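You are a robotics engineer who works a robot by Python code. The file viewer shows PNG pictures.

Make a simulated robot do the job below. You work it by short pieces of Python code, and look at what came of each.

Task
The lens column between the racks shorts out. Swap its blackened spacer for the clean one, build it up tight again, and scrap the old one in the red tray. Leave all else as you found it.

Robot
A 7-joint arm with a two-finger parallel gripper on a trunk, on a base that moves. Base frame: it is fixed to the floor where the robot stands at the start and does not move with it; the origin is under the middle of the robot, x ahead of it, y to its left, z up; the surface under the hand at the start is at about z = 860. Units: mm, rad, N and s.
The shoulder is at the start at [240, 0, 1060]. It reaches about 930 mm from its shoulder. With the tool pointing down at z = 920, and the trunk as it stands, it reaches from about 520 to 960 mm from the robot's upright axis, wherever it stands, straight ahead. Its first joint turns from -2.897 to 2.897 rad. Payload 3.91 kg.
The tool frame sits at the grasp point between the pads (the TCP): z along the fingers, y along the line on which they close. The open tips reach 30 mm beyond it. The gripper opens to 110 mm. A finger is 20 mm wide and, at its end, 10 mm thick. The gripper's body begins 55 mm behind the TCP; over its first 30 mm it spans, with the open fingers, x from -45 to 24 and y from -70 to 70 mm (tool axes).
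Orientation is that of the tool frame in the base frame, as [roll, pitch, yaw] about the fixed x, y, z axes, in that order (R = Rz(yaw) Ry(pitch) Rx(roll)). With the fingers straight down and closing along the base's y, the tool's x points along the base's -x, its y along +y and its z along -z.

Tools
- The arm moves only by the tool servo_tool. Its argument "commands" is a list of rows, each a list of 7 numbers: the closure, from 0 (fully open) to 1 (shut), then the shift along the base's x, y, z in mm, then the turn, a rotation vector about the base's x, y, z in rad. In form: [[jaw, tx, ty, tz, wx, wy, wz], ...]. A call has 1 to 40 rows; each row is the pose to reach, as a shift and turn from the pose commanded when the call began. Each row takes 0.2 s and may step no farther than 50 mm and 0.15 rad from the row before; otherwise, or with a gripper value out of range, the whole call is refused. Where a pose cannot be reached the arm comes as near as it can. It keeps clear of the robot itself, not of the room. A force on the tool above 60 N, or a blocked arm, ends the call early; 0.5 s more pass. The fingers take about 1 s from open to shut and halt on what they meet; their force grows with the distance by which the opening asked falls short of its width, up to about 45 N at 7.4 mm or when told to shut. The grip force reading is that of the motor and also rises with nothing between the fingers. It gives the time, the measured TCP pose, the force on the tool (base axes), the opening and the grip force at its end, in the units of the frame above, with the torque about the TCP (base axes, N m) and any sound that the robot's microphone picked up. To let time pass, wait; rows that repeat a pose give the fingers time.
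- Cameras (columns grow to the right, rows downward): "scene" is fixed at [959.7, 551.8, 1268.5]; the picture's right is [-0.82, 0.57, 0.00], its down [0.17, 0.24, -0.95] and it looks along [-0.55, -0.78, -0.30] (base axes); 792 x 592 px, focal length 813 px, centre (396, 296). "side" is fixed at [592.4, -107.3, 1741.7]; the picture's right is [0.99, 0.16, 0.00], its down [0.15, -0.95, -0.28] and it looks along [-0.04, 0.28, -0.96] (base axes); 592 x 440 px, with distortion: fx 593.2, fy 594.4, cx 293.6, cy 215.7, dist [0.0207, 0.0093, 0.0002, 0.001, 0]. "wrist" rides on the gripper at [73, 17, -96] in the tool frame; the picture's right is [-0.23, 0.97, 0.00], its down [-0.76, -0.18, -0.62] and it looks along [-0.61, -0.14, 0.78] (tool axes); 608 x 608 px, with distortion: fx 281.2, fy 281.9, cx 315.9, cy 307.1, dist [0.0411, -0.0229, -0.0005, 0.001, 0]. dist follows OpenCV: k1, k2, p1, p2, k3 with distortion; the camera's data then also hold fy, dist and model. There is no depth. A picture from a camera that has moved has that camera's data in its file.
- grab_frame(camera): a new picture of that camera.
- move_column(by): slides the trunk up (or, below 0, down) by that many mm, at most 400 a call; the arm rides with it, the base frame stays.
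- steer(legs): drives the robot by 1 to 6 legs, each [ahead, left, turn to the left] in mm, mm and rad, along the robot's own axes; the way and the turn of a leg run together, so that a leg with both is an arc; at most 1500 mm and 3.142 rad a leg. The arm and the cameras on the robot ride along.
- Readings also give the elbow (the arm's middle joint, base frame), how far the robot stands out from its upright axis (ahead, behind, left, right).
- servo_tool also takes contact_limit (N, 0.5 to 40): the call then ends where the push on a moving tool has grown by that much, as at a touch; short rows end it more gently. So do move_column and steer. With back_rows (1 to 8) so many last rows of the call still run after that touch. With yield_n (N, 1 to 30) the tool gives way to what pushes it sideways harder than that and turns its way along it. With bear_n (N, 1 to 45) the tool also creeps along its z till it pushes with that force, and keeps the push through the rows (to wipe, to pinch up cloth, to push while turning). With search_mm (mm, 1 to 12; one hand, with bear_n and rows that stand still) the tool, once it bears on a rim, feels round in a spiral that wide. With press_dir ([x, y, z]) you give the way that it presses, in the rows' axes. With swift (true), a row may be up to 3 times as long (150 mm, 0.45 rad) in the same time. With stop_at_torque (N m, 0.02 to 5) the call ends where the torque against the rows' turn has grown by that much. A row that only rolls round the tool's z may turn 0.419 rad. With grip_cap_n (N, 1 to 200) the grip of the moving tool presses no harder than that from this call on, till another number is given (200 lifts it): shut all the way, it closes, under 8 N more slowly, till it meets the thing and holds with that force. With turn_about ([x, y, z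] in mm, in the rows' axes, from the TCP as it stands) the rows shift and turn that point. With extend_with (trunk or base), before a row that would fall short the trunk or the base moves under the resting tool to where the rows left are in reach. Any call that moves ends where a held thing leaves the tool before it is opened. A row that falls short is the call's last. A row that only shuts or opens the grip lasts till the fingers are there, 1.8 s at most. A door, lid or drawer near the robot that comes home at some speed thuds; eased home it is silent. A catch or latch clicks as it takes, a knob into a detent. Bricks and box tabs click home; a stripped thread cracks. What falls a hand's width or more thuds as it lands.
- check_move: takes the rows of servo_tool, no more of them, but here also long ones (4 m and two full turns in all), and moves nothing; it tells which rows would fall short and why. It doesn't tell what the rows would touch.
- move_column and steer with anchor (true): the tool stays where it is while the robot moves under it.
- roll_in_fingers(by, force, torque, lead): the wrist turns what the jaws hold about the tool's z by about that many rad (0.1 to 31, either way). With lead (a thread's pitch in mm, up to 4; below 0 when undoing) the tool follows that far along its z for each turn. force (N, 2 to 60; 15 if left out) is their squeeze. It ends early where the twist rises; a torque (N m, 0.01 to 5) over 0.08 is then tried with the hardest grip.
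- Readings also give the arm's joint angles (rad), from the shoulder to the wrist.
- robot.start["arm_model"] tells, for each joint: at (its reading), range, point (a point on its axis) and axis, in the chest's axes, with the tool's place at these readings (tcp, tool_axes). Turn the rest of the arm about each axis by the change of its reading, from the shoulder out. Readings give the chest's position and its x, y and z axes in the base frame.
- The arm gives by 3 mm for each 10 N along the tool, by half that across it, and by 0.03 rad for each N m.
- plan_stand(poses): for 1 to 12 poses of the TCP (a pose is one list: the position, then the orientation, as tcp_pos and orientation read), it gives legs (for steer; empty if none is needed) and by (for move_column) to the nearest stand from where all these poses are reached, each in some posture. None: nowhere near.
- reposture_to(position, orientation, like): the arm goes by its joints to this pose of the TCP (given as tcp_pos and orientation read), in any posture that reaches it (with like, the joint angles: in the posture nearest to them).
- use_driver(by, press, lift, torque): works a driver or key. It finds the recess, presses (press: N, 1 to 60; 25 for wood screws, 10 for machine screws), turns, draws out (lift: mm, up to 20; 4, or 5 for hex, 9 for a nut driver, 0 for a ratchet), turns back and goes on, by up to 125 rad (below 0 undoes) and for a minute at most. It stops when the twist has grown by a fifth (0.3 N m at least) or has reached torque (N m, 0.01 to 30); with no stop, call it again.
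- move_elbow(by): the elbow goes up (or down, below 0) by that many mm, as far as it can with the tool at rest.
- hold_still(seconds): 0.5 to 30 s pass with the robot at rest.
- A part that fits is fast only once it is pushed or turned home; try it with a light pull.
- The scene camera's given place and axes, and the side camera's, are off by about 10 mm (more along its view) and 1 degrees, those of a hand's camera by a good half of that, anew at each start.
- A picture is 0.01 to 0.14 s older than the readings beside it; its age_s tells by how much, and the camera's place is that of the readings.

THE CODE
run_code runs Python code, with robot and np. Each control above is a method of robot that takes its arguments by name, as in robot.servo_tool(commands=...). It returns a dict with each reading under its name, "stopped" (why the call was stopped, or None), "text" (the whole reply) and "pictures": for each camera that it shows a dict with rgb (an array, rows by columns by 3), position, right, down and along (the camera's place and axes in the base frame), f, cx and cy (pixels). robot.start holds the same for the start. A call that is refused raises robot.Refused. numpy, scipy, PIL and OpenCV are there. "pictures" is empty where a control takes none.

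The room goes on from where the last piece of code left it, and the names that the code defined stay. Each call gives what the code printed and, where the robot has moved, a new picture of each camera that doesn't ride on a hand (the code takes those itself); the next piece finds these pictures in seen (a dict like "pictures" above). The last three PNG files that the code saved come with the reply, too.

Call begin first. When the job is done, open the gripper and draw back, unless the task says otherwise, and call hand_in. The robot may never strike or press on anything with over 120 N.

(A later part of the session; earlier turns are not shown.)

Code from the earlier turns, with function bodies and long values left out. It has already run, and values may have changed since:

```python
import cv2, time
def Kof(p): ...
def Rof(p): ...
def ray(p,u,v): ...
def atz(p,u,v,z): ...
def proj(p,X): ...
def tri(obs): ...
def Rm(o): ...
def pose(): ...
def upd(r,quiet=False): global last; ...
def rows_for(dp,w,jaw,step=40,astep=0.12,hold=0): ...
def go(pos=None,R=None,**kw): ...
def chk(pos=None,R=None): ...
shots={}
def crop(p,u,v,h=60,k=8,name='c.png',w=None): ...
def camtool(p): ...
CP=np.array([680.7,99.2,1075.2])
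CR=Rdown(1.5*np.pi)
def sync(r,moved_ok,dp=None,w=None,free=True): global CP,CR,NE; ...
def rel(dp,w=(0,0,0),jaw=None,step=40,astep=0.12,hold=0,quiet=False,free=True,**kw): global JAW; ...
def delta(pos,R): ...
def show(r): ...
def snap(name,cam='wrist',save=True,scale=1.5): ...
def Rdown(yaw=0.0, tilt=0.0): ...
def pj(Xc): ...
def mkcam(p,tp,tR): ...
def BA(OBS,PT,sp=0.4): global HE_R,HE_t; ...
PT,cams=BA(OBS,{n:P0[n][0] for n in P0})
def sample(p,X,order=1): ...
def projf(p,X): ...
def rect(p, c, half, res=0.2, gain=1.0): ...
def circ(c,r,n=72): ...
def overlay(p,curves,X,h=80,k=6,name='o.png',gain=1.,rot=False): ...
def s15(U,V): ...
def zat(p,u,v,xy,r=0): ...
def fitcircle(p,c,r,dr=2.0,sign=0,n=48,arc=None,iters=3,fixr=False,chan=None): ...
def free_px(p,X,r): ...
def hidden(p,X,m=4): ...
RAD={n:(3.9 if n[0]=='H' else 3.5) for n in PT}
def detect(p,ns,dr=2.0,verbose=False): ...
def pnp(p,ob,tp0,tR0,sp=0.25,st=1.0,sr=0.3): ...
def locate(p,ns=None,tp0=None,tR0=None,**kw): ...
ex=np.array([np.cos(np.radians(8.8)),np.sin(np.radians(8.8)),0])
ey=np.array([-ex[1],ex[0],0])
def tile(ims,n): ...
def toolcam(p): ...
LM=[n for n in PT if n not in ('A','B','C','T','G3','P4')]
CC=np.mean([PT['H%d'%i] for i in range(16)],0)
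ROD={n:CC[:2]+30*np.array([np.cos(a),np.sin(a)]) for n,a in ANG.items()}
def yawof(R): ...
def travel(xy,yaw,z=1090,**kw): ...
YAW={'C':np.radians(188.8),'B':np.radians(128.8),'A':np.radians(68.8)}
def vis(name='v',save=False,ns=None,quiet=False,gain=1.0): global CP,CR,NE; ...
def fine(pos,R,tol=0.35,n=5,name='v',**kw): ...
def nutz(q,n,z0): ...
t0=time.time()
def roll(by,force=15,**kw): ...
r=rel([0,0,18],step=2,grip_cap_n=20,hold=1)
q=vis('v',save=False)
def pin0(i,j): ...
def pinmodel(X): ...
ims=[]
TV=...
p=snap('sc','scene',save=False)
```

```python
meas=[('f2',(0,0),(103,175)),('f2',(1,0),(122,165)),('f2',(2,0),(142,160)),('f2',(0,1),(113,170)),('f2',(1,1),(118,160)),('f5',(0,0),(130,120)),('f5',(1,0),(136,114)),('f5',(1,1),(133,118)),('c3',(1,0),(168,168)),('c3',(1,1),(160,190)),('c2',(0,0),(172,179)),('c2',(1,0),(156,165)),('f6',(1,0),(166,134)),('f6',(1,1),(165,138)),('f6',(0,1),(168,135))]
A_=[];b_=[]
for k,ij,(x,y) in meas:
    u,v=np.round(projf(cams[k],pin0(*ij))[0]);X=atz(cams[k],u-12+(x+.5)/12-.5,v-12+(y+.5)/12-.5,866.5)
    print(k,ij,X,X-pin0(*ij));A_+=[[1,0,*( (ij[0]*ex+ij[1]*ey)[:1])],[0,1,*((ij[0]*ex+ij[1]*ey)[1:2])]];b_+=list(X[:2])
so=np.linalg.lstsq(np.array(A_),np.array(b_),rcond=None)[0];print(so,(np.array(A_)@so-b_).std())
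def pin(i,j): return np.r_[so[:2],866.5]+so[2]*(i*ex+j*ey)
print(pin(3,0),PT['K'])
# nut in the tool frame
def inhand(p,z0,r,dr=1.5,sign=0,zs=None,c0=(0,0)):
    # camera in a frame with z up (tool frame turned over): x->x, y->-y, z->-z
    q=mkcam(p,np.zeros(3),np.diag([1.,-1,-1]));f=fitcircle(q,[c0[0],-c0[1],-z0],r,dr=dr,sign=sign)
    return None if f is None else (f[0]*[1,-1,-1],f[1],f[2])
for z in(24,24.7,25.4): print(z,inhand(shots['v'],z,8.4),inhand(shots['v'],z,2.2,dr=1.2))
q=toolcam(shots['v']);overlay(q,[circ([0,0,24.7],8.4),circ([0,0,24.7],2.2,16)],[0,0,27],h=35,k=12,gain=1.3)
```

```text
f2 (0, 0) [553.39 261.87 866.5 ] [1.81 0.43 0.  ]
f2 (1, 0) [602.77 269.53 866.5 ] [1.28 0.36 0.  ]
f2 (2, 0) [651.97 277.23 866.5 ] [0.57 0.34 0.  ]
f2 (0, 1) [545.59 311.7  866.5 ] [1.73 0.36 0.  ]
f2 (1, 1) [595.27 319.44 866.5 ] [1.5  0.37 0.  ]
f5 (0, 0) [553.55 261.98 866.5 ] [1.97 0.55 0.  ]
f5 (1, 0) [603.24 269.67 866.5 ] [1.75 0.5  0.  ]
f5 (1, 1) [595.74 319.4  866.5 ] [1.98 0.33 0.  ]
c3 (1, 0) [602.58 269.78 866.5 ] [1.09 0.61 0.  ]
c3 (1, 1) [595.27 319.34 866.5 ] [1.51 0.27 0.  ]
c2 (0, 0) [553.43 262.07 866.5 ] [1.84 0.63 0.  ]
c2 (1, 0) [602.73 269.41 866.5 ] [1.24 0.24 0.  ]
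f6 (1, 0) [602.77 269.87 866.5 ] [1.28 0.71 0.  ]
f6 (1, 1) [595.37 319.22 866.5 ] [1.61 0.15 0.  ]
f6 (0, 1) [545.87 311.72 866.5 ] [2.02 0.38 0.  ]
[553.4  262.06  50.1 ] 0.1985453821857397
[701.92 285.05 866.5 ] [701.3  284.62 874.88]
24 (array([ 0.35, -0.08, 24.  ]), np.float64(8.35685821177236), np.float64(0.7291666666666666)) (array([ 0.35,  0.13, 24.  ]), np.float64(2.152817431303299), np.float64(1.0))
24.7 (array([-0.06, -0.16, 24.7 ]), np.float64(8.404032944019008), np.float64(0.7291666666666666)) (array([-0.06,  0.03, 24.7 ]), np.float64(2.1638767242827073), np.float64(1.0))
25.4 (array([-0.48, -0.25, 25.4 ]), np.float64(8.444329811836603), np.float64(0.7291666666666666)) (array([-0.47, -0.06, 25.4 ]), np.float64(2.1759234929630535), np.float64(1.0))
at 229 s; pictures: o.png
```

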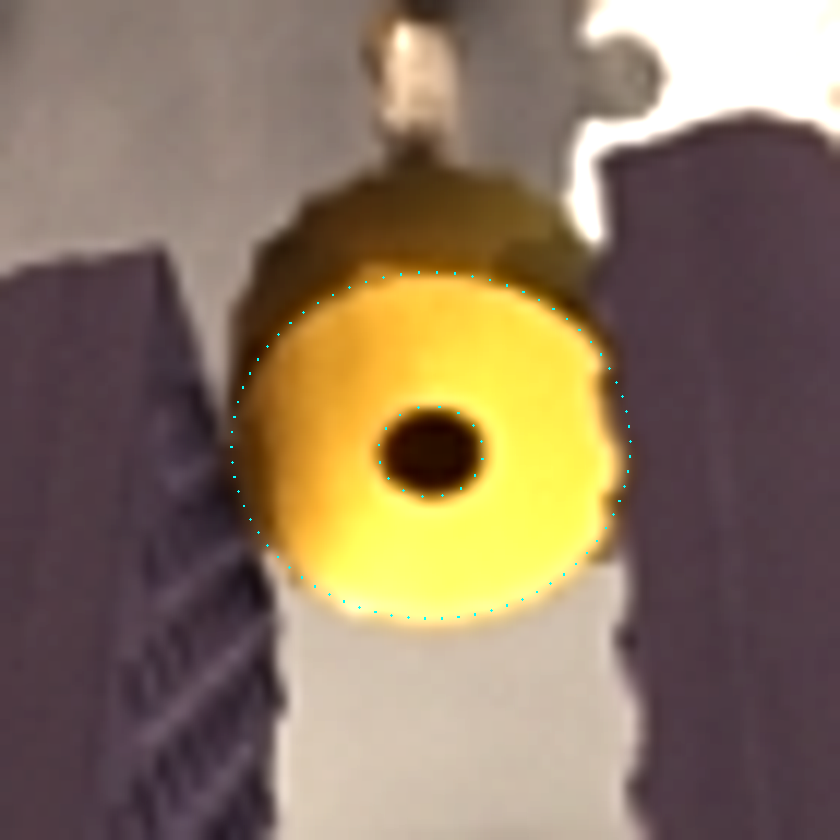

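```python
YR=np.radians(98.8)
X=pin(2,0)
travel(X[:2],YR,z=1090)
q=fine([X[0],X[1],960],Rdown(YR),tol=0.5,n=3)
q=fine([X[0],X[1],866.5+38.7+16],Rdown(YR),tol=0.4,n=4)
snap('v');print([n for n in detect(q,LM)])
overlay(q,pinmodel(X)+[circ(q['tp']+q['tR']@[0,0,24.7],2.2,16)],X+[0,0,10],h=40,k=10,gain=1.8)
```

```text
fine it 2 n 4 rms 0.10 err [-0.09 -0.05 -0.18] mrad [-1.34 -0.39  2.83] j7 1.121
fine it 3 n 4 rms 0.07 err [-0.31  0.14 -0.61] mrad [-0.31  1.79 -2.35] j7 1.117
['D1', 'D2', 'S3', 'K']
at 240 s; pictures: scene, side, v.png, o.png
```

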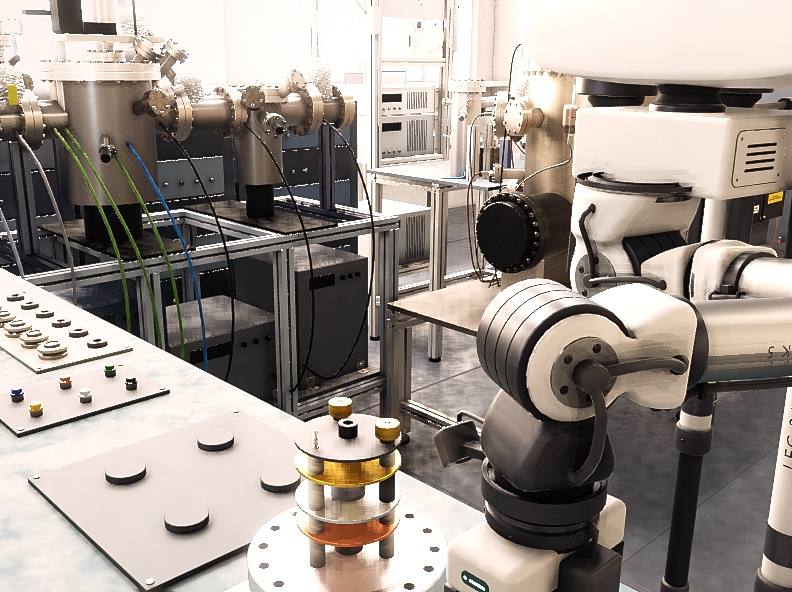

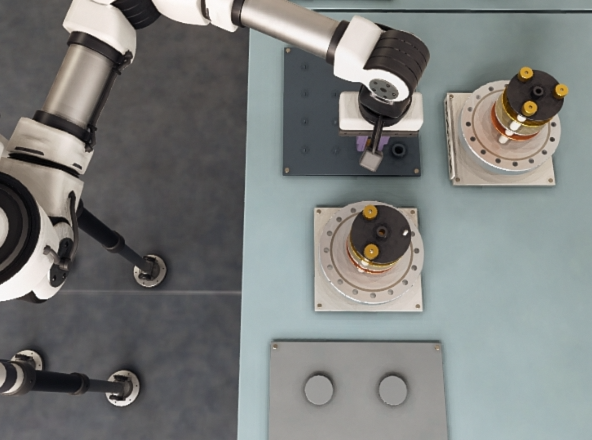

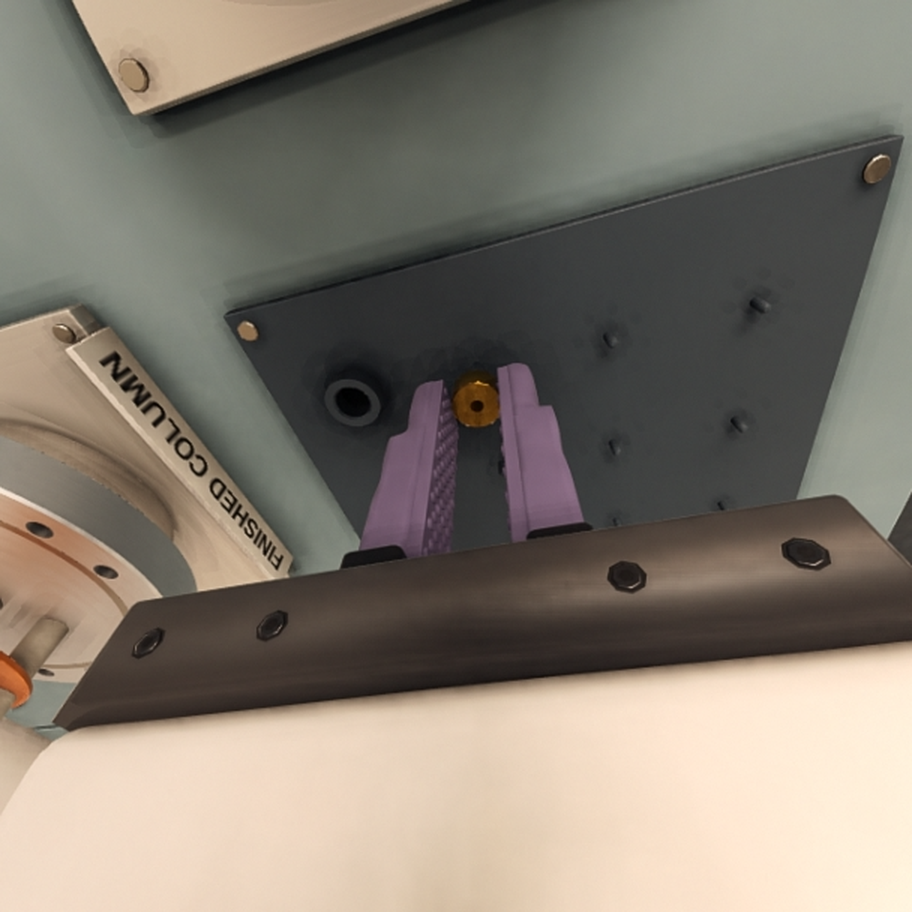

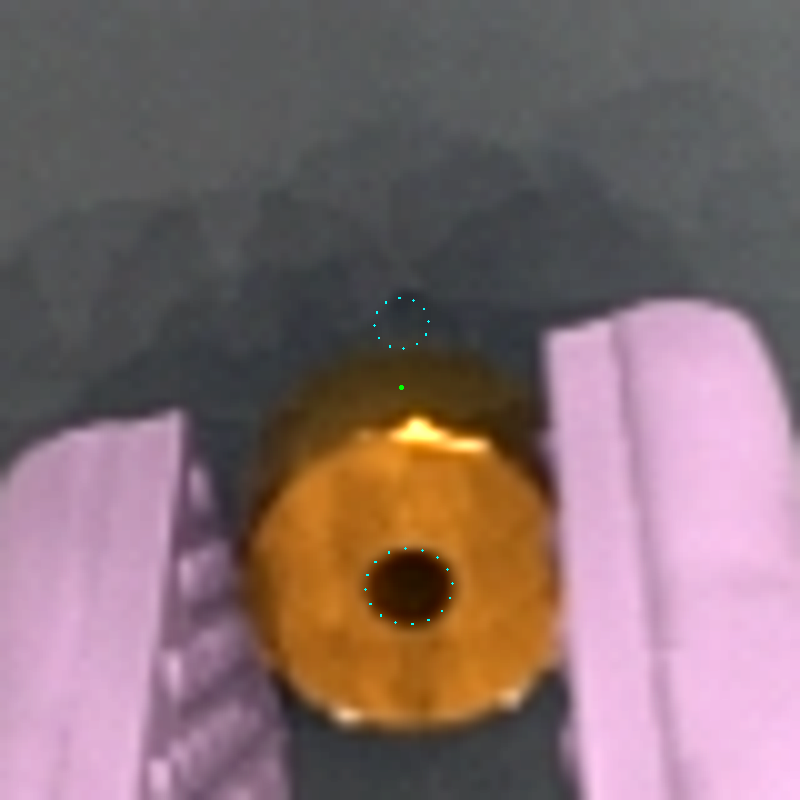

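```python
def lower(ztarget,lim=2.5,step=1.0,xy=None):
    p=np.array([CP[0],CP[1],ztarget]) if xy is None else np.array([xy[0],xy[1],ztarget])
    n=abs(CP[2]-ztarget)/step
    if n>38: step=abs(CP[2]-ztarget)/38
    r=go(p,None,step=step*1.02,contact_limit=lim,quiet=True,free=False)
    if r['stopped'] is None: show(r)
    return r
r=lower(866.5+38.7-2.5)
q=vis('v',save=True)
r=upd(robot.hold_still(seconds=0.8),True);print(r['contact_force'])
```

```text
cmd [651.1 276.1 905.3] pos [651.1, 276.1, 905.3] ori [3.137, -0.003, -1.42] F [0.2, 0.0, -0.1] T [-0.02, -0.01, -0.03] open 16.7 gf 17.4 stop stopped in row 17: the force on the tool changed by as much as was asked; the commanded pose now lies on the row's line, as far along as the tool got t 244.3
vis n=3 rms 0.06 tp [651.72 277.07 905.98] d [0.62 0.97 0.68] dR(mrad) [ 1.64 -0.92 -1.39]
[-0.5, 0.5, 0.3]
at 245 s; pictures: scene, side, v.png
```

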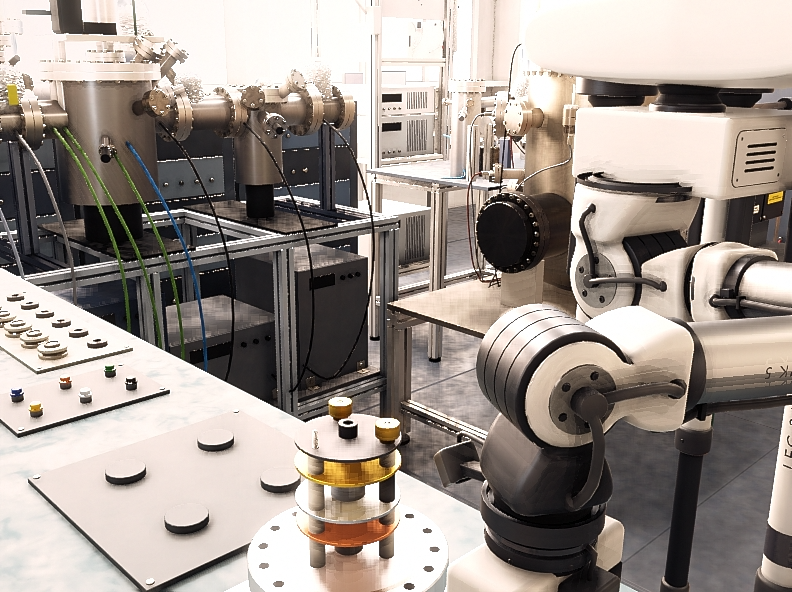

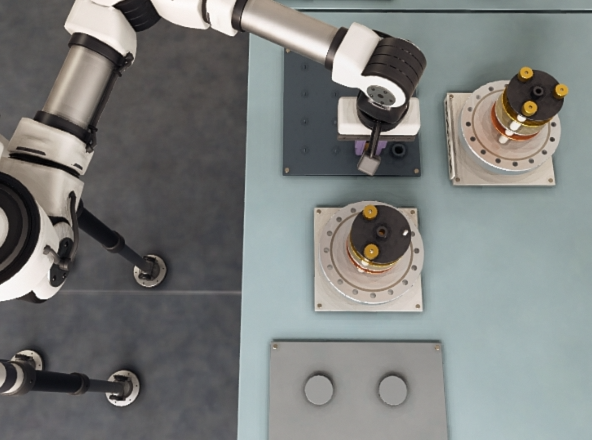

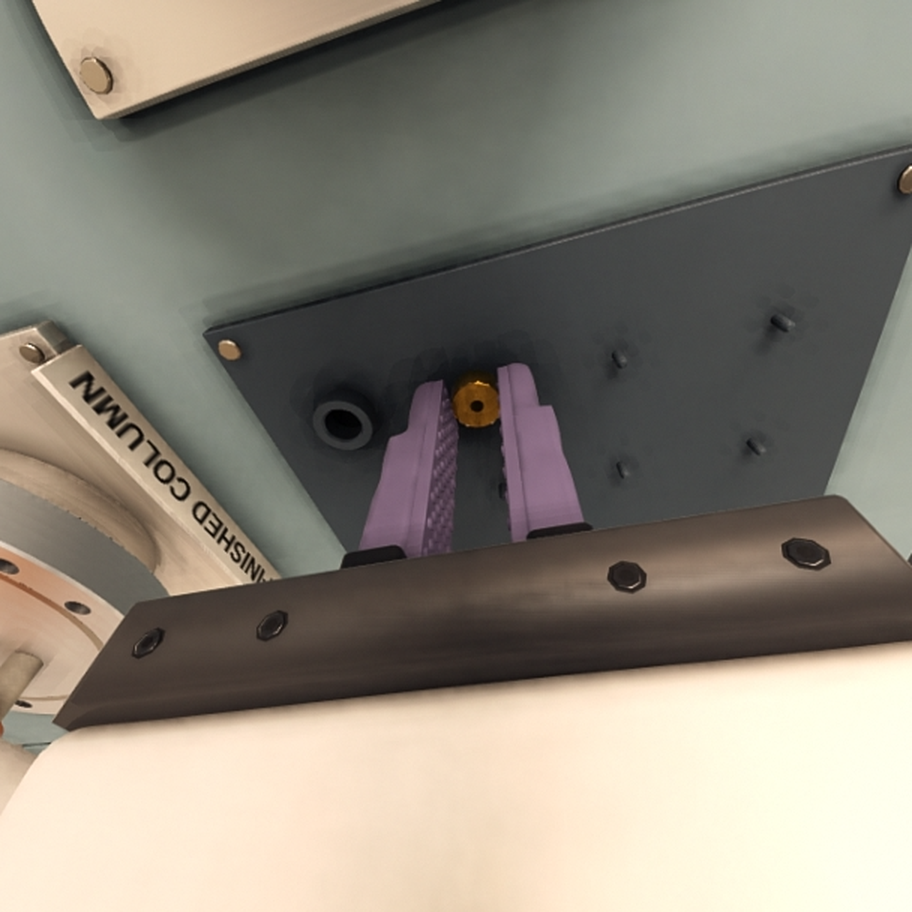

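```python
def release(op,up=40):
    rel([0,0,0],jaw=1-op/110,hold=4,quiet=True,free=False)
    rel([0,0,up],step=5,quiet=True)
def undo(n):
    travel(ROD[n],YAW[n],z=1090,jaw=1-26/110)
    fine([*ROD[n],1058],Rdown(YAW[n]),n=3)
    print('nut z',nutz(cams['v'],n,1025))
    go([*ROD[n],1046],Rdown(YAW[n]),step=3,contact_limit=5,quiet=True);vis(gain=0.5)
    rel([0,0,0],jaw=1,hold=2,grip_cap_n=35,free=False)
    for i in range(4):
        r=rel([0,0,0],[0,0,0.05],hold=2,quiet=True,free=False);print(i,r['ft_torque'],r['contact_force'])
    r=rel([0,0,0.15],[0,0,1.4],hold=1,grip_cap_n=20,free=False)
    rel([0,0,0],jaw=1-25/110,hold=2,quiet=True,free=False)
    go([*ROD[n],1058],None,quiet=True)
    fine([*ROD[n],1052.3],Rdown(YAW[n]),n=1) if False else None
    go([*ROD[n],1058],Rdown(YAW[n]),quiet=True);vis(gain=0.7,quiet=True)
    fine([*ROD[n],1052.3],Rdown(YAW[n]),n=3,tol=0.45)
    r=roll(-31,lead=-0.7)
    return r
release(28,45);q=vis('v',save=False);overlay(q,[circ(pin(2,0)+[0,0,14.5],8.4)],pin(2,0),h=40,k=8,gain=1.8)
r=undo('A')
if r['opening']<19: JAW=1.0
else: JAW=1-r['opening']/110
q=vis('v',save=True);print(nutz(q,'A',1027))
```

```text
vis n=4 rms 0.08 tp [650.42 277.76 950.03] d [-1.3   0.7  -0.94] dR(mrad) [-0.03 -1.94  1.29]
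fine it 2 n 16 rms 0.12 err [-0.04 -0.53 -0.35] mrad [-0.75  5.88  3.43] j7 1.159
nut z (np.float64(0.9166666666666666), array([ 662.87,   75.56, 1025.75]), np.float64(8.396893246263009))
vis n=16 rms 0.12 tp [ 662.77   75.38 1046.94] d [-0.17 -0.14  0.94] dR(mrad) [-0.87  0.03 -1.78]
cmd [ 662.85   75.45 1046.47] pos [662.4, 75.2, 1047.3] ori [3.14, 0.0, -1.943] F [1.1, -0.9, 0.1] T [0.02, 0.03, 0.02] open 16.4 gf 30.5 stop None t 255.8
0 [0.03, 0.01, -0.06] [-2.3, 0.9, 0.1]
1 [0.07, 0.0, -0.08] [-1.7, 3.6, 3.0]
2 [0.03, -0.02, -0.05] [-0.4, 3.5, 2.5]
3 [0.12, 0.12, 0.0] [0.2, 4.3, 1.6]
cmd [ 662.85   75.45 1046.62] pos [665.0, 74.4, 1047.5] ori [-3.138, -0.002, -0.347] F [3.7, 0.6, 0.5] T [-0.02, -0.11, -0.04] open 16.4 gf 17.9 stop None t 261.4
fine it 2 n 16 rms 0.16 err [-0.29  0.12 -0.35] mrad [5.32 1.14 6.56] j7 1.127
['mean force: [-0.14, -0.04, -0.06]', 'opening: 27.7', 'gripper_force: 0.1', 'fingers rolled: -10.472', 'strokes: 7'] [663.4, 73.9, 1053.8] [0.0, 0.01, -0.03] wall 91
vis n=12 rms 0.13 tp [ 663.81   75.08 1054.  ] d [0.41 1.18 0.2 ] dR(mrad) [ 1.09  2.09 -0.4 ]
(np.float64(0.875), array([ 663.16,   75.64, 1026.95]), np.float64(8.368645049644599))
at 335 s; pictures: scene, side, o.png, v.png
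```

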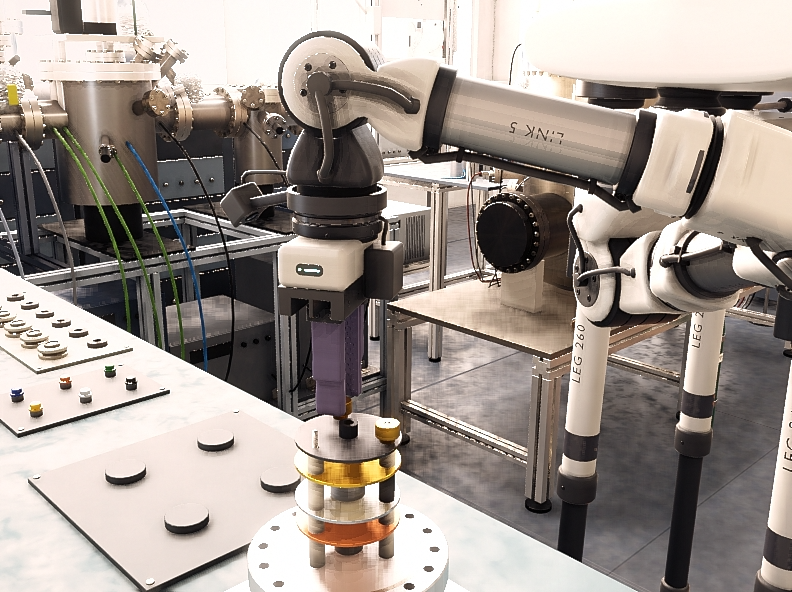

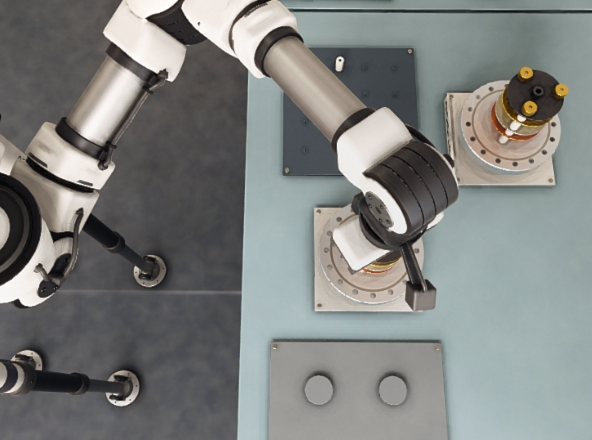

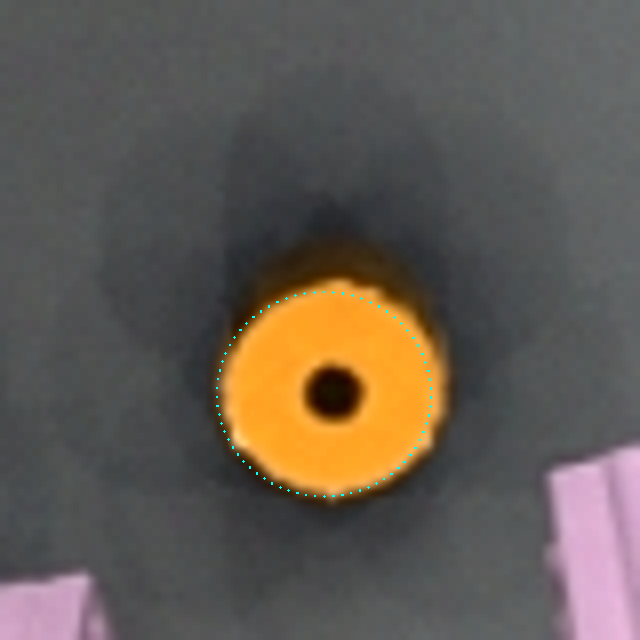

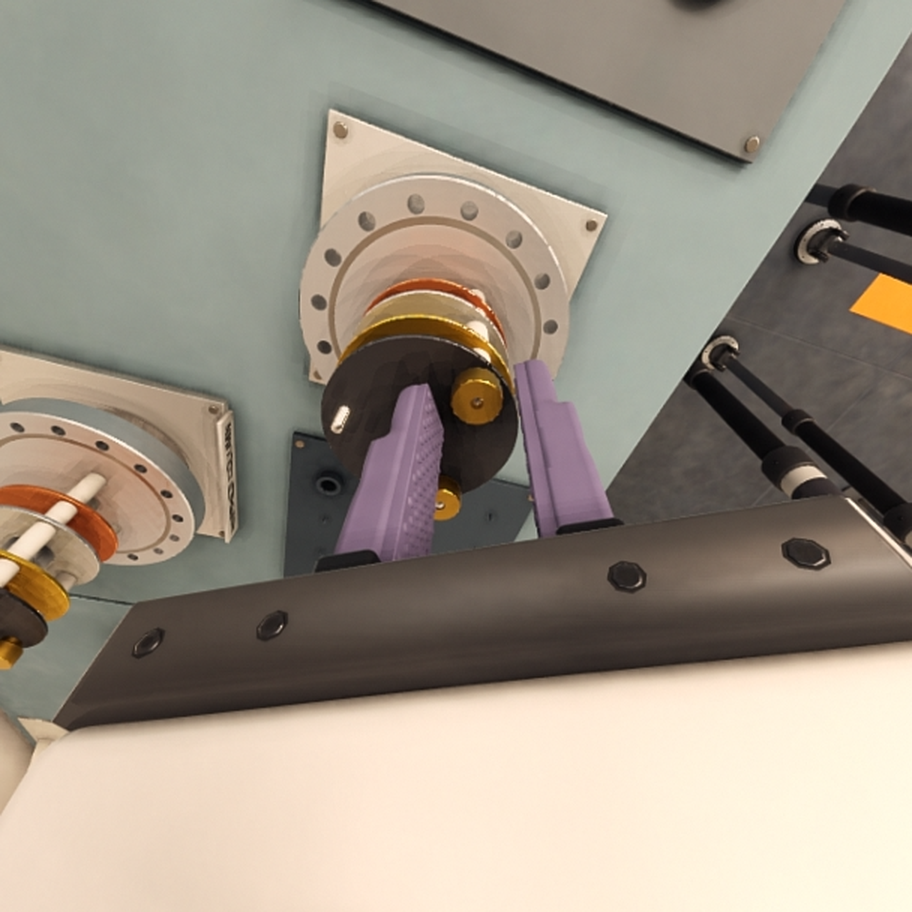

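```python
def undo_more(n,tries=3):
    global JAW
    for k in range(tries):
        JAW=1-26/110
        go([*ROD[n],1052.5],Rdown(yawof(CR)),quiet=True,step=3,hold=1);vis(gain=0.5,quiet=True)
        r=roll(-31,lead=-0.7)
        if 'come off' in r['text']:
            JAW=1.0;q=vis('v',save=False);print(nutz(q,n,1027));return True
        JAW=1-r['opening']/110
        q=vis('v',save=False);print(nutz(q,n,1027))
        if r['stopped']: return False
    return False
ok=undo_more('A');print(ok)
if ok:
    z=nutz(cams['v'],'A',1027)[1][2];zt=cams['v']['tp'][2]-z;print('top in tool',zt)
    r=rel([0,0,18],step=2,grip_cap_n=20,hold=1);q=vis('v',save=True)
    print(inhand(shots['v'],zt,2.2,dr=1.2),inhand(shots['v'],zt,8.4))
```

```text
['mean force: [0.14, 0.08, 0.18]', 'opening: 27.9', 'gripper_force: 0.0', 'fingers rolled: -13.003', 'strokes: 6'] [661.6, 74.9, 1055.6] [0.0, -0.01, 0.02] wall 48
vis n=16 rms 0.12 tp [ 662.05   75.27 1055.25] d [ 0.45  0.37 -0.35] dR(mrad) [-0.54  0.25  0.22]
(np.float64(0.9375), array([ 662.92,   75.55, 1027.6 ]), np.float64(8.920882782088633))
['opening: 16.8', 'gripper_force: 12.8', 'fingers rolled: -5.76', 'strokes: 3', 'stopped: it has come off its thread and is still held'] [663.4, 76.4, 1057.0] [0.02, 0.0, 0.01] wall 12
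vis n=18 rms 0.19 tp [ 663.74   75.66 1057.19] d [ 0.34 -0.74  0.19] dR(mrad) [ 0.35  0.92 -0.49]
(np.float64(0.8541666666666666), array([ 662.95,   75.65, 1032.53]), np.float64(8.129484287500455))
True
top in tool 24.655728226617384
cmd [ 663.74   75.66 1075.19] pos [664.3, 74.9, 1075.4] ori [3.138, 0.004, 0.072] F [-0.3, -0.4, -0.5] T [0.01, -0.03, -0.03] open 16.7 gf 17.6 stop None t 433.9
vis n=17 rms 0.11 tp [ 663.69   75.58 1075.89] d [-0.05 -0.08  0.7 ] dR(mrad) [ 0.4  -1.48 -0.41]
(array([-0.62, -0.14, 24.66]), np.float64(2.2461246378318362), np.float64(1.0)) (array([-0.68, -0.26, 24.66]), np.float64(8.370773673373083), np.float64(0.7708333333333334))
at 434 s; pictures: scene, side, v.png
```

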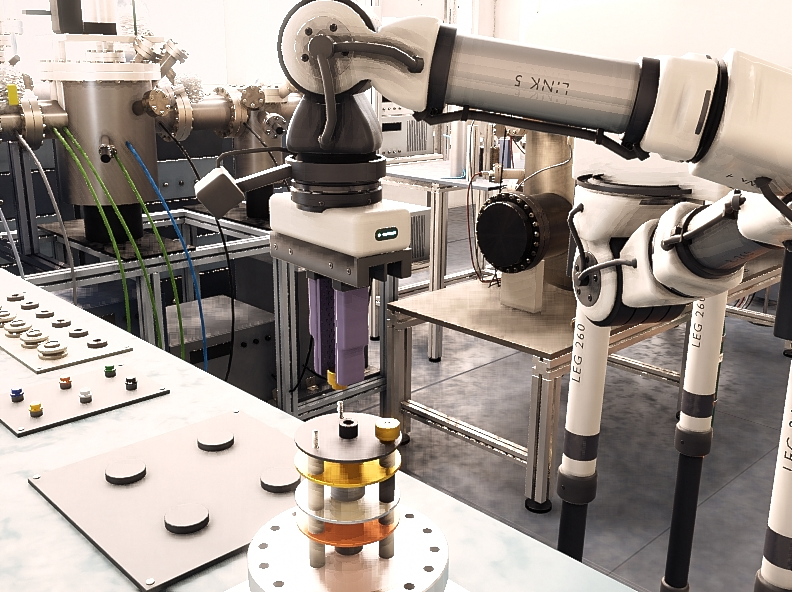

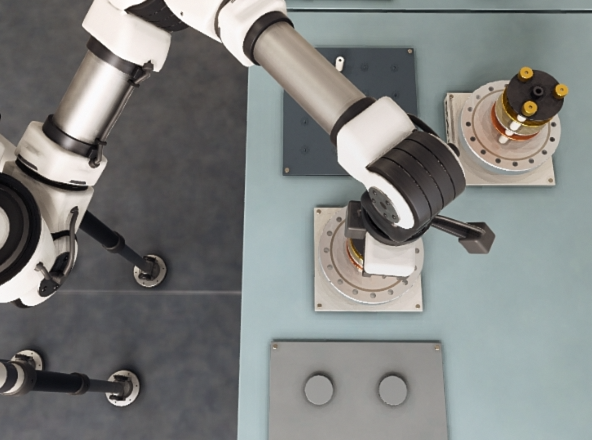

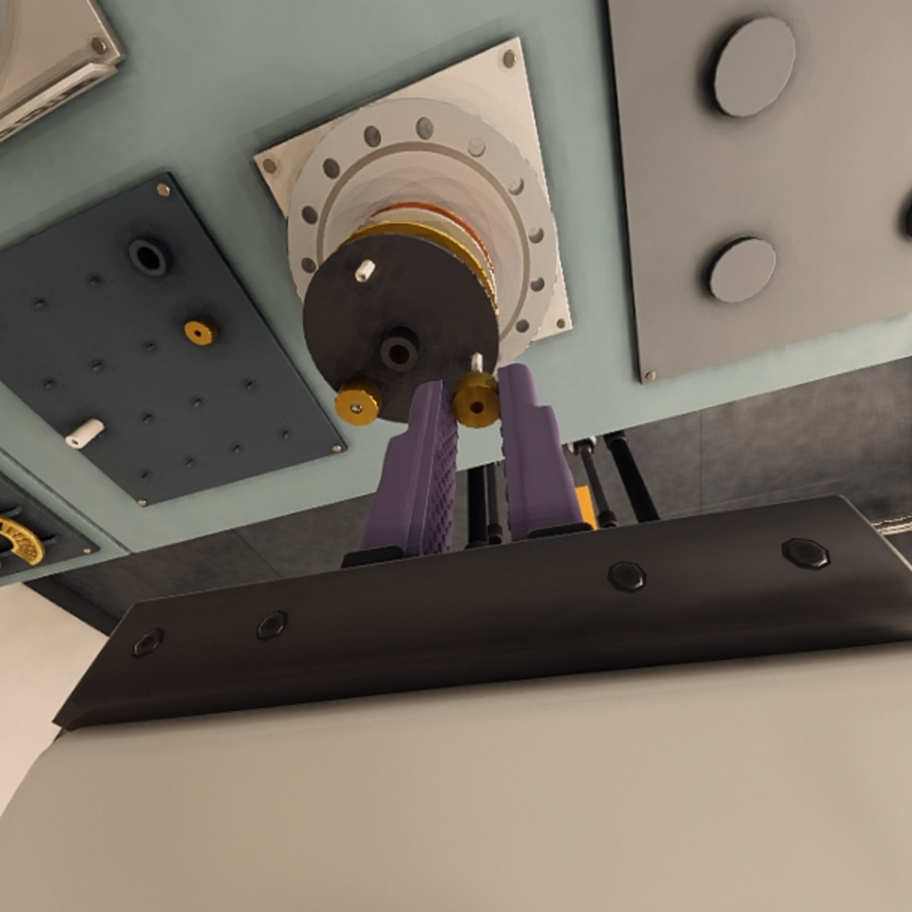

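```python
ZR=867.2
def park(ij,off,bot,yaw=None):
    yaw=YR if yaw is None else yaw
    R=Rdown(yaw);X=pin(*ij);xy=X[:2]-(R@[off[0],off[1],0])[:2]
    travel(xy,yaw,z=1090)
    fine([*xy,max(960,ZR+bot+45)],R,tol=0.6,n=2)
    fine([*xy,ZR+bot+13],R,tol=0.4,n=4)
    r=lower(ZR+bot-2.5,xy=xy)
    q=vis('v',save=False);h=q['tp'][2]-bot-ZR;print('bottom above rack',h)
    return abs(h)<1.5 and r['stopped'] is not None
ok=park((1,0),(-0.6,-0.1),38.7)
if ok:
    release(28,45);q=vis('v',save=False);overlay(q,[circ(pin(1,0)+[0,0,14.5],8.4)],pin(1,0),h=60,k=6,gain=1.8)
    r=undo('B');JAW=1.0 if 'come off' in r['text'] else 1-r['opening']/110
    q=vis('v',save=True);print(nutz(q,'B',1027))
```

```text
fine it 1 n 4 rms 0.09 err [ 0.07 -0.46  0.34] mrad [ 1.95 -1.64 -4.16] j7 1.091
fine it 3 n 3 rms 0.08 err [ 0.19 -0.1   0.17] mrad [-7.22  2.54 -3.35] j7 1.084
cmd [602.9  269.11 903.4 ] pos [603.4, 269.3, 904.5] ori [3.138, -0.006, -1.422] F [0.1, -0.6, 2.7] T [-0.01, 0.0, 0.01] open 16.7 gf 18.0 stop None t 445.2
vis n=3 rms 0.04 tp [602.72 269.16 904.64] d [-0.18  0.05  1.24] dR(mrad) [-3.17  0.26 -2.43]
bottom above rack -1.2568439247019114
at 445 s; pictures: scene, side
```

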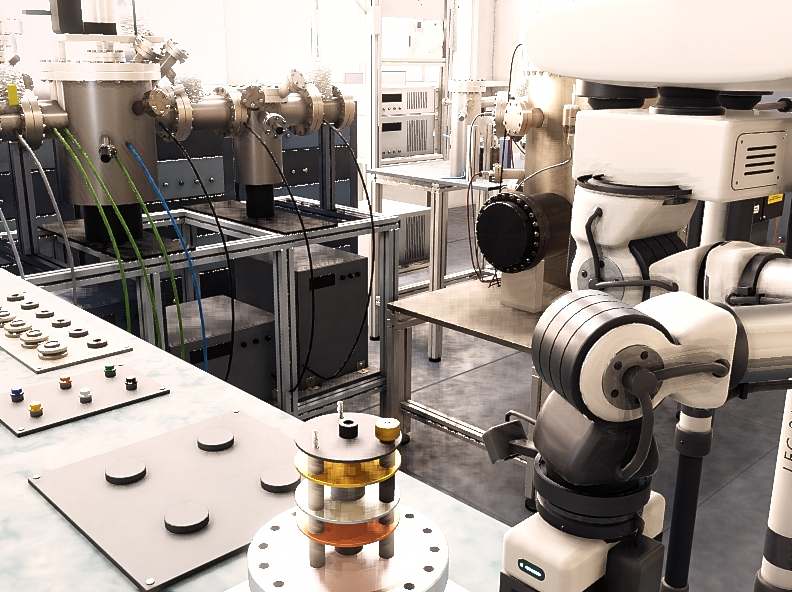

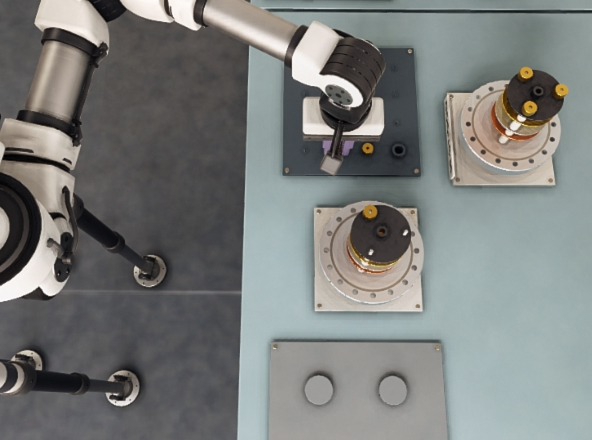

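```python
ZR=866.5
def park(ij,off,bot,yaw=None):
    yaw=YR if yaw is None else yaw
    R=Rdown(yaw);X=pin(*ij);xy=X[:2]-(R@[off[0],off[1],0])[:2]
    travel(xy,yaw,z=1090)
    fine([*xy,max(960,ZR+bot+45)],R,tol=0.6,n=2)
    fine([*xy,ZR+bot+13],R,tol=0.4,n=4)
    r=lower(ZR+bot-3.5,xy=xy)
    q=vis('v',save=False);h=q['tp'][2]-bot-ZR;print('bottom above rack',h)
    return abs(h)<1.8 and (r['stopped'] is not None or r['contact_force'][2]>1.5)
release(28,45);q=vis('v',save=False);overlay(q,[circ(pin(1,0)+[0,0,14.5],8.4)],pin(1,0),h=60,k=6,gain=1.8)
r=undo('B');JAW=1.0 if 'come off' in r['text'] else 1-r['opening']/110
q=vis('v',save=False);print(nutz(q,'B',1027))
ok='come off' in r['text']
if not ok and not r['stopped']: ok=undo_more('B')
print(ok)
if ok:
    z=nutz(cams['v'],'B',1027)[1][2];zt=cams['v']['tp'][2]-z;print('top in tool',zt)
    r=rel([0,0,18],step=2,grip_cap_n=20,hold=1);q=vis('v',save=True)
    print(inhand(shots['v'],zt,2.2,dr=1.2),inhand(shots['v'],zt,8.4))
```

```text
vis n=4 rms 0.08 tp [602.24 269.33 948.69] d [-0.48  0.17 -0.95] dR(mrad) [ 1.35 -0.74 -0.92]
fine it 2 n 11 rms 0.21 err [ 0.34  0.24 -0.15] mrad [ 4.22 -4.84 -2.85] j7 0.265
nut z (np.float64(0.8333333333333334), array([ 655.2 ,  126.97, 1024.32]), np.float64(8.991357934946201))
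vis n=9 rms 0.11 tp [ 655.73  127.35 1046.23] d [0.75 0.49 0.23] dR(mrad) [-3.51 -1.49 -2.84]
cmd [ 655.36  127.11 1046.11] pos [656.0, 128.4, 1045.5] ori [3.138, -0.004, -0.889] F [0.0, -1.0, 0.1] T [-0.03, 0.0, -0.01] open 16.8 gf 30.8 stop None t 456.0
0 [-0.03, -0.03, -0.02] [0.7, 0.0, 0.0]
1 [0.03, 0.0, -0.08] [0.0, 0.5, 0.0]
2 [0.02, 0.02, -0.04] [0.1, 0.1, 0.0]
3 [0.01, -0.01, -0.04] [-3.5, 0.7, 0.9]
cmd [ 655.36  127.11 1046.26] pos [656.3, 128.2, 1045.6] ori [-3.14, 0.0, 0.701] F [-0.7, -2.1, -0.2] T [-0.01, 0.01, -0.02] open 16.7 gf 18.0 stop None t 461.6
fine it 2 n 9 rms 0.10 err [-0.15  0.84 -0.46] mrad [-1.4  -2.85 -4.75] j7 0.218
['mean force: [0.21, 0.15, 0.06]', 'opening: 27.7', 'gripper_force: 0.0', 'fingers rolled: -12.235', 'strokes: 6'] [654.9, 126.4, 1052.4] [-0.03, -0.03, 0.01] wall 70
vis n=12 rms 0.22 tp [ 654.86  126.99 1053.16] d [-0.04  0.59  0.76] dR(mrad) [1.02 3.17 0.49]
(np.float64(0.9375), array([ 654.97,  126.83, 1025.96]), np.float64(8.35783414051035))
['opening: 17.3', 'gripper_force: 12.8', 'fingers rolled: -11.711', 'strokes: 6', 'stopped: it has come off its thread and is still held'] [654.9, 126.6, 1058.4] [-0.01, 0.05, 0.0] wall 41
vis n=11 rms 0.13 tp [ 655.21  126.25 1058.31] d [ 0.31 -0.35 -0.09] dR(mrad) [-0.43  2.78  0.24]
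(np.float64(0.8125), array([ 654.94,  126.7 , 1032.05]), np.float64(8.639171334396329))
True
top in tool 26.25818391681355
cmd [ 655.21  126.25 1076.31] pos [654.7, 128.2, 1075.8] ori [-3.14, -0.006, 0.005] F [0.0, 0.2, 0.2] T [-0.01, -0.01, -0.01] open 17.2 gf 17.3 stop None t 594.3
vis n=12 rms 0.09 tp [ 654.74  126.56 1076.14] d [-0.46  0.32 -0.17] dR(mrad) [-0.17 -0.1   0.23]
(array([-0.75, -0.28, 26.26]), np.float64(2.254015718529359), np.float64(1.0)) (array([-0.39, -0.2 , 26.26]), np.float64(8.792552492366848), np.float64(0.6041666666666666))
at 594 s; pictures: scene, side, o.png, v.png
```

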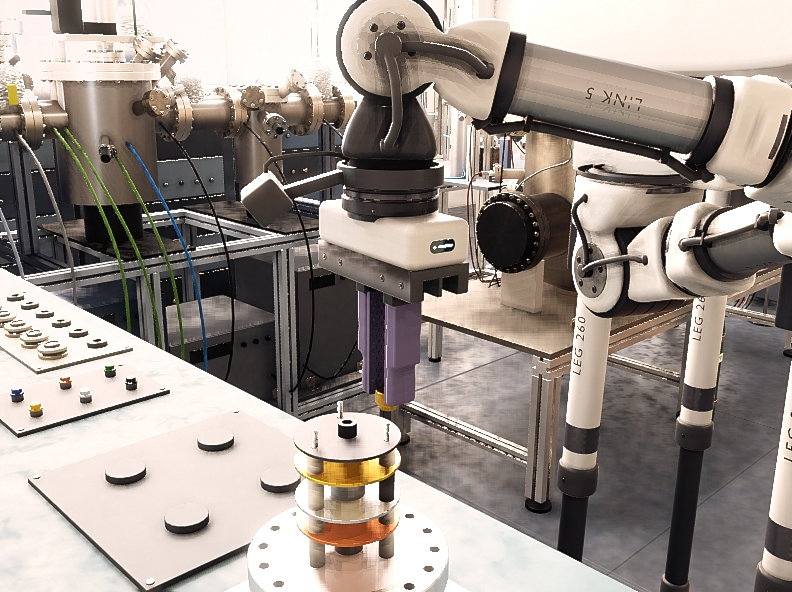

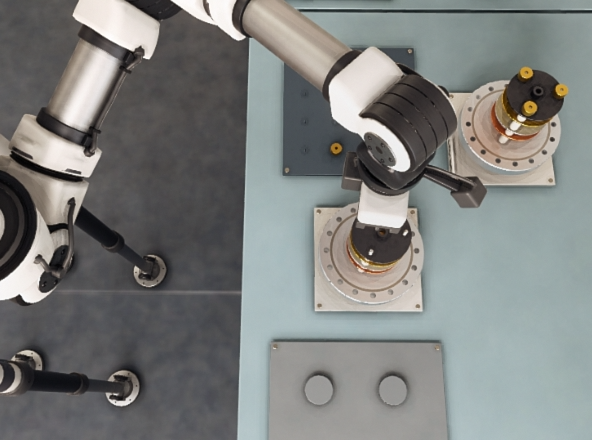

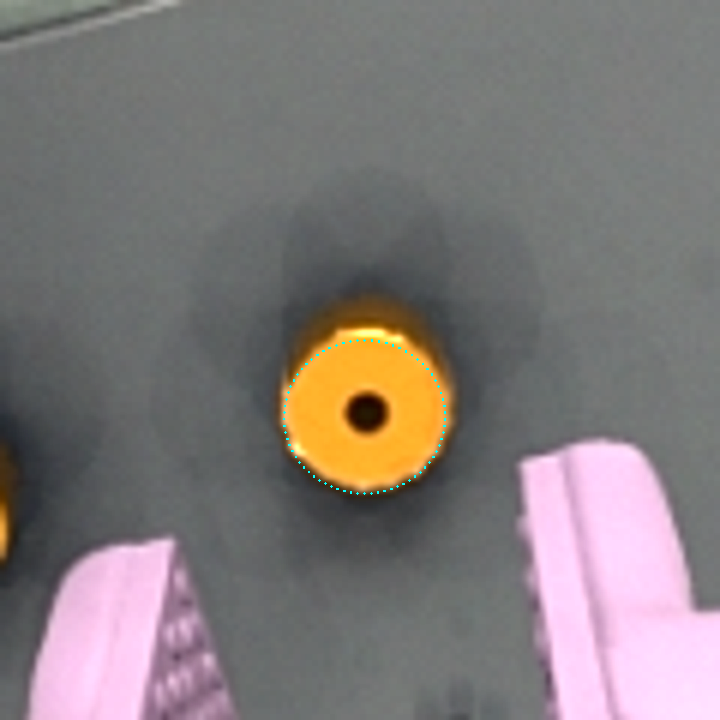

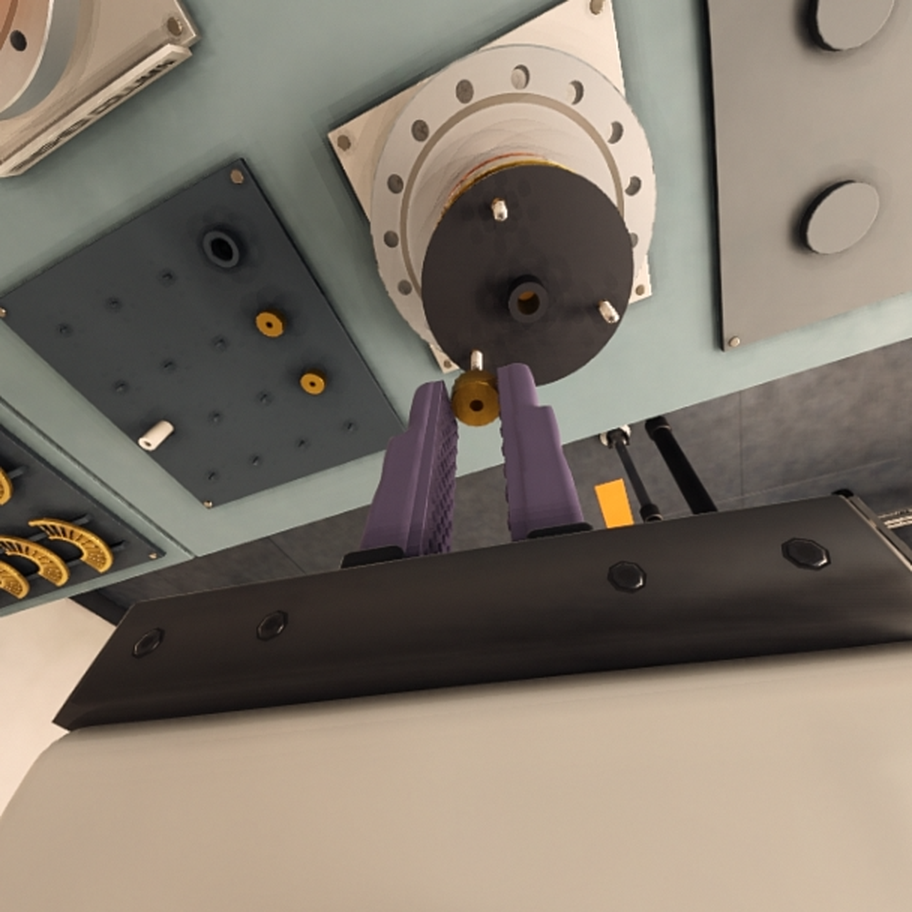

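```python
ok=park((0,0),(-0.6,-0.2),40.2);print(ok)
if ok:
    release(28,60);q=vis('r1',save=True)
```

```text
fine it 1 n 4 rms 0.08 err [ 0.06 -0.23 -0.01] mrad [-2.67 -1.75  2.25] j7 1.07
fine it 3 n 3 rms 0.04 err [-0.44 -0.36  0.23] mrad [-1.47 -2.27  6.1 ] j7 1.061
cmd [552.2 261.4 905.8] pos [552.2, 261.4, 905.8] ori [3.137, 0.004, -1.417] F [1.9, -0.1, 0.5] T [-0.03, -0.02, -0.03] open 17.2 gf 17.4 stop stopped in row 17: the force on the tool changed by as much as was asked; the commanded pose now lies on the row's line, as far along as the tool got t 605.8
vis n=2 rms 0.01 tp [553.02 261.92 905.39] d [ 0.82  0.52 -0.41] dR(mrad) [ 0.17 -0.25  1.88]
bottom above rack -1.3142824485005349
True
vis n=4 rms 0.17 tp [552.21 261.57 964.96] d [-0.44  0.27 -1.24] dR(mrad) [ 2.61 -3.52  4.15]
at 610 s; pictures: scene, side, r1.png
```

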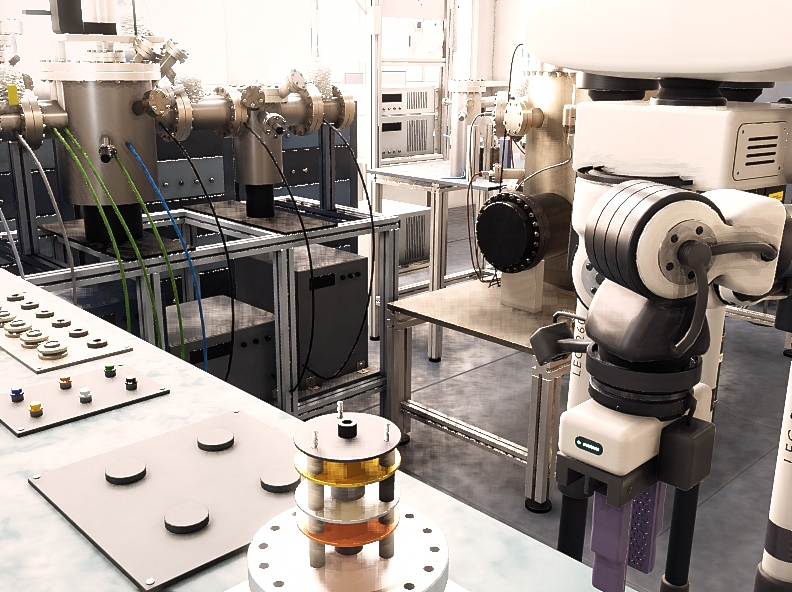

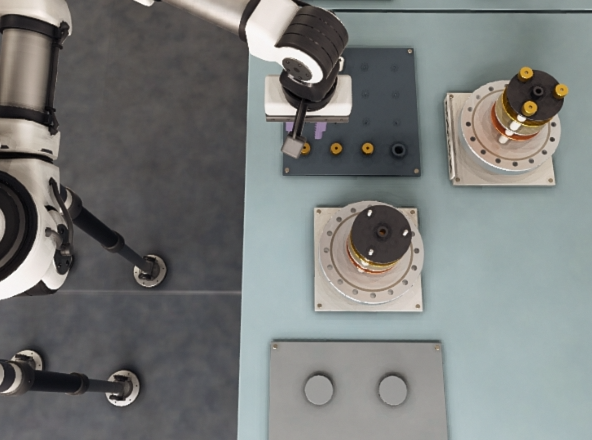

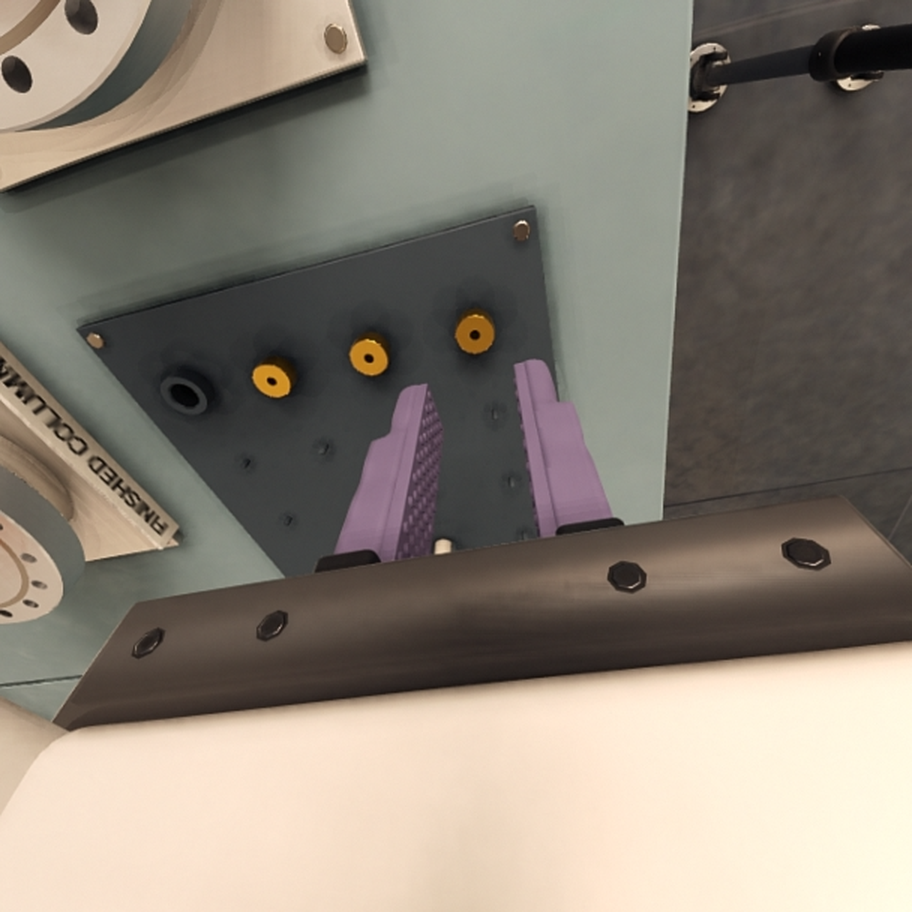

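```python
for i in range(3):
    f=fitcircle(cams['r1'],pin(i,0)*[1,1,0]+[0,0,880.5],2.2,dr=1.5,sign=1);print(i,f,f[0]-pin(i,0))
    PT['HN%d'%i]=f[0];RAD['HN%d'%i]=2.2;LM.append('HN%d'%i)
YP=np.radians(128.8)
travel(CC[:2],YP,z=1090,jaw=1-24/110)
q=fine([*CC[:2],1060],Rdown(YP),n=3)
print(fitcircle(q,[*CC[:2],1021.3],7),fitcircle(q,[*CC[:2],1011.2],38,arc=(YP+np.pi-1.4,YP+np.pi+1.4)))
go([*CC[:2],1044],Rdown(YP),step=3,contact_limit=4,quiet=True)
q=fine([*CC[:2],1043],Rdown(YP),n=3,tol=0.3)
rel([0,0,0],jaw=1,hold=3,grip_cap_n=25,free=False)
q=vis('bp0',save=True,gain=0)
```

```text
0 (array([552.88, 261.52, 880.5 ]), np.float64(2.2550961112926258), np.float64(1.0)) [-0.52 -0.54 14.  ]
1 (array([602.61, 268.93, 880.5 ]), np.float64(2.1911083780517258), np.float64(1.0)) [-0.29 -0.8  14.  ]
2 (array([651.64, 277.21, 880.5 ]), np.float64(2.158111707519522), np.float64(1.0)) [-0.78 -0.18 14.  ]
fine it 2 n 14 rms 0.09 err [-0.57  0.31  0.7 ] mrad [ 4.7  -4.6   3.96] j7 0.211
(array([ 673.97,  103.99, 1021.3 ]), np.float64(7.062570524825559), np.float64(0.8958333333333334)) (array([ 673.75,  104.51, 1011.2 ]), np.float64(39.34699224322781), np.float64(0.9166666666666666))
fine it 1 n 14 rms 0.15 err [0.25 0.16 0.31] mrad [ 2.47 -0.45 -1.12] j7 0.208
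cmd [ 673.91  103.57 1043.16] pos [673.1, 103.3, 1043.3] ori [-3.139, 0.001, -0.895] F [0.5, -0.2, -0.2] T [0.01, -0.01, -0.03] open 13.0 gf 25.4 stop None t 619.4
vis n=13 rms 0.15 tp [ 673.87  103.5  1043.15] d [-0.04 -0.07 -0.01] dR(mrad) [ 2.29 -1.68 -1.21]
at 619 s; pictures: scene, side, bp0.png
```

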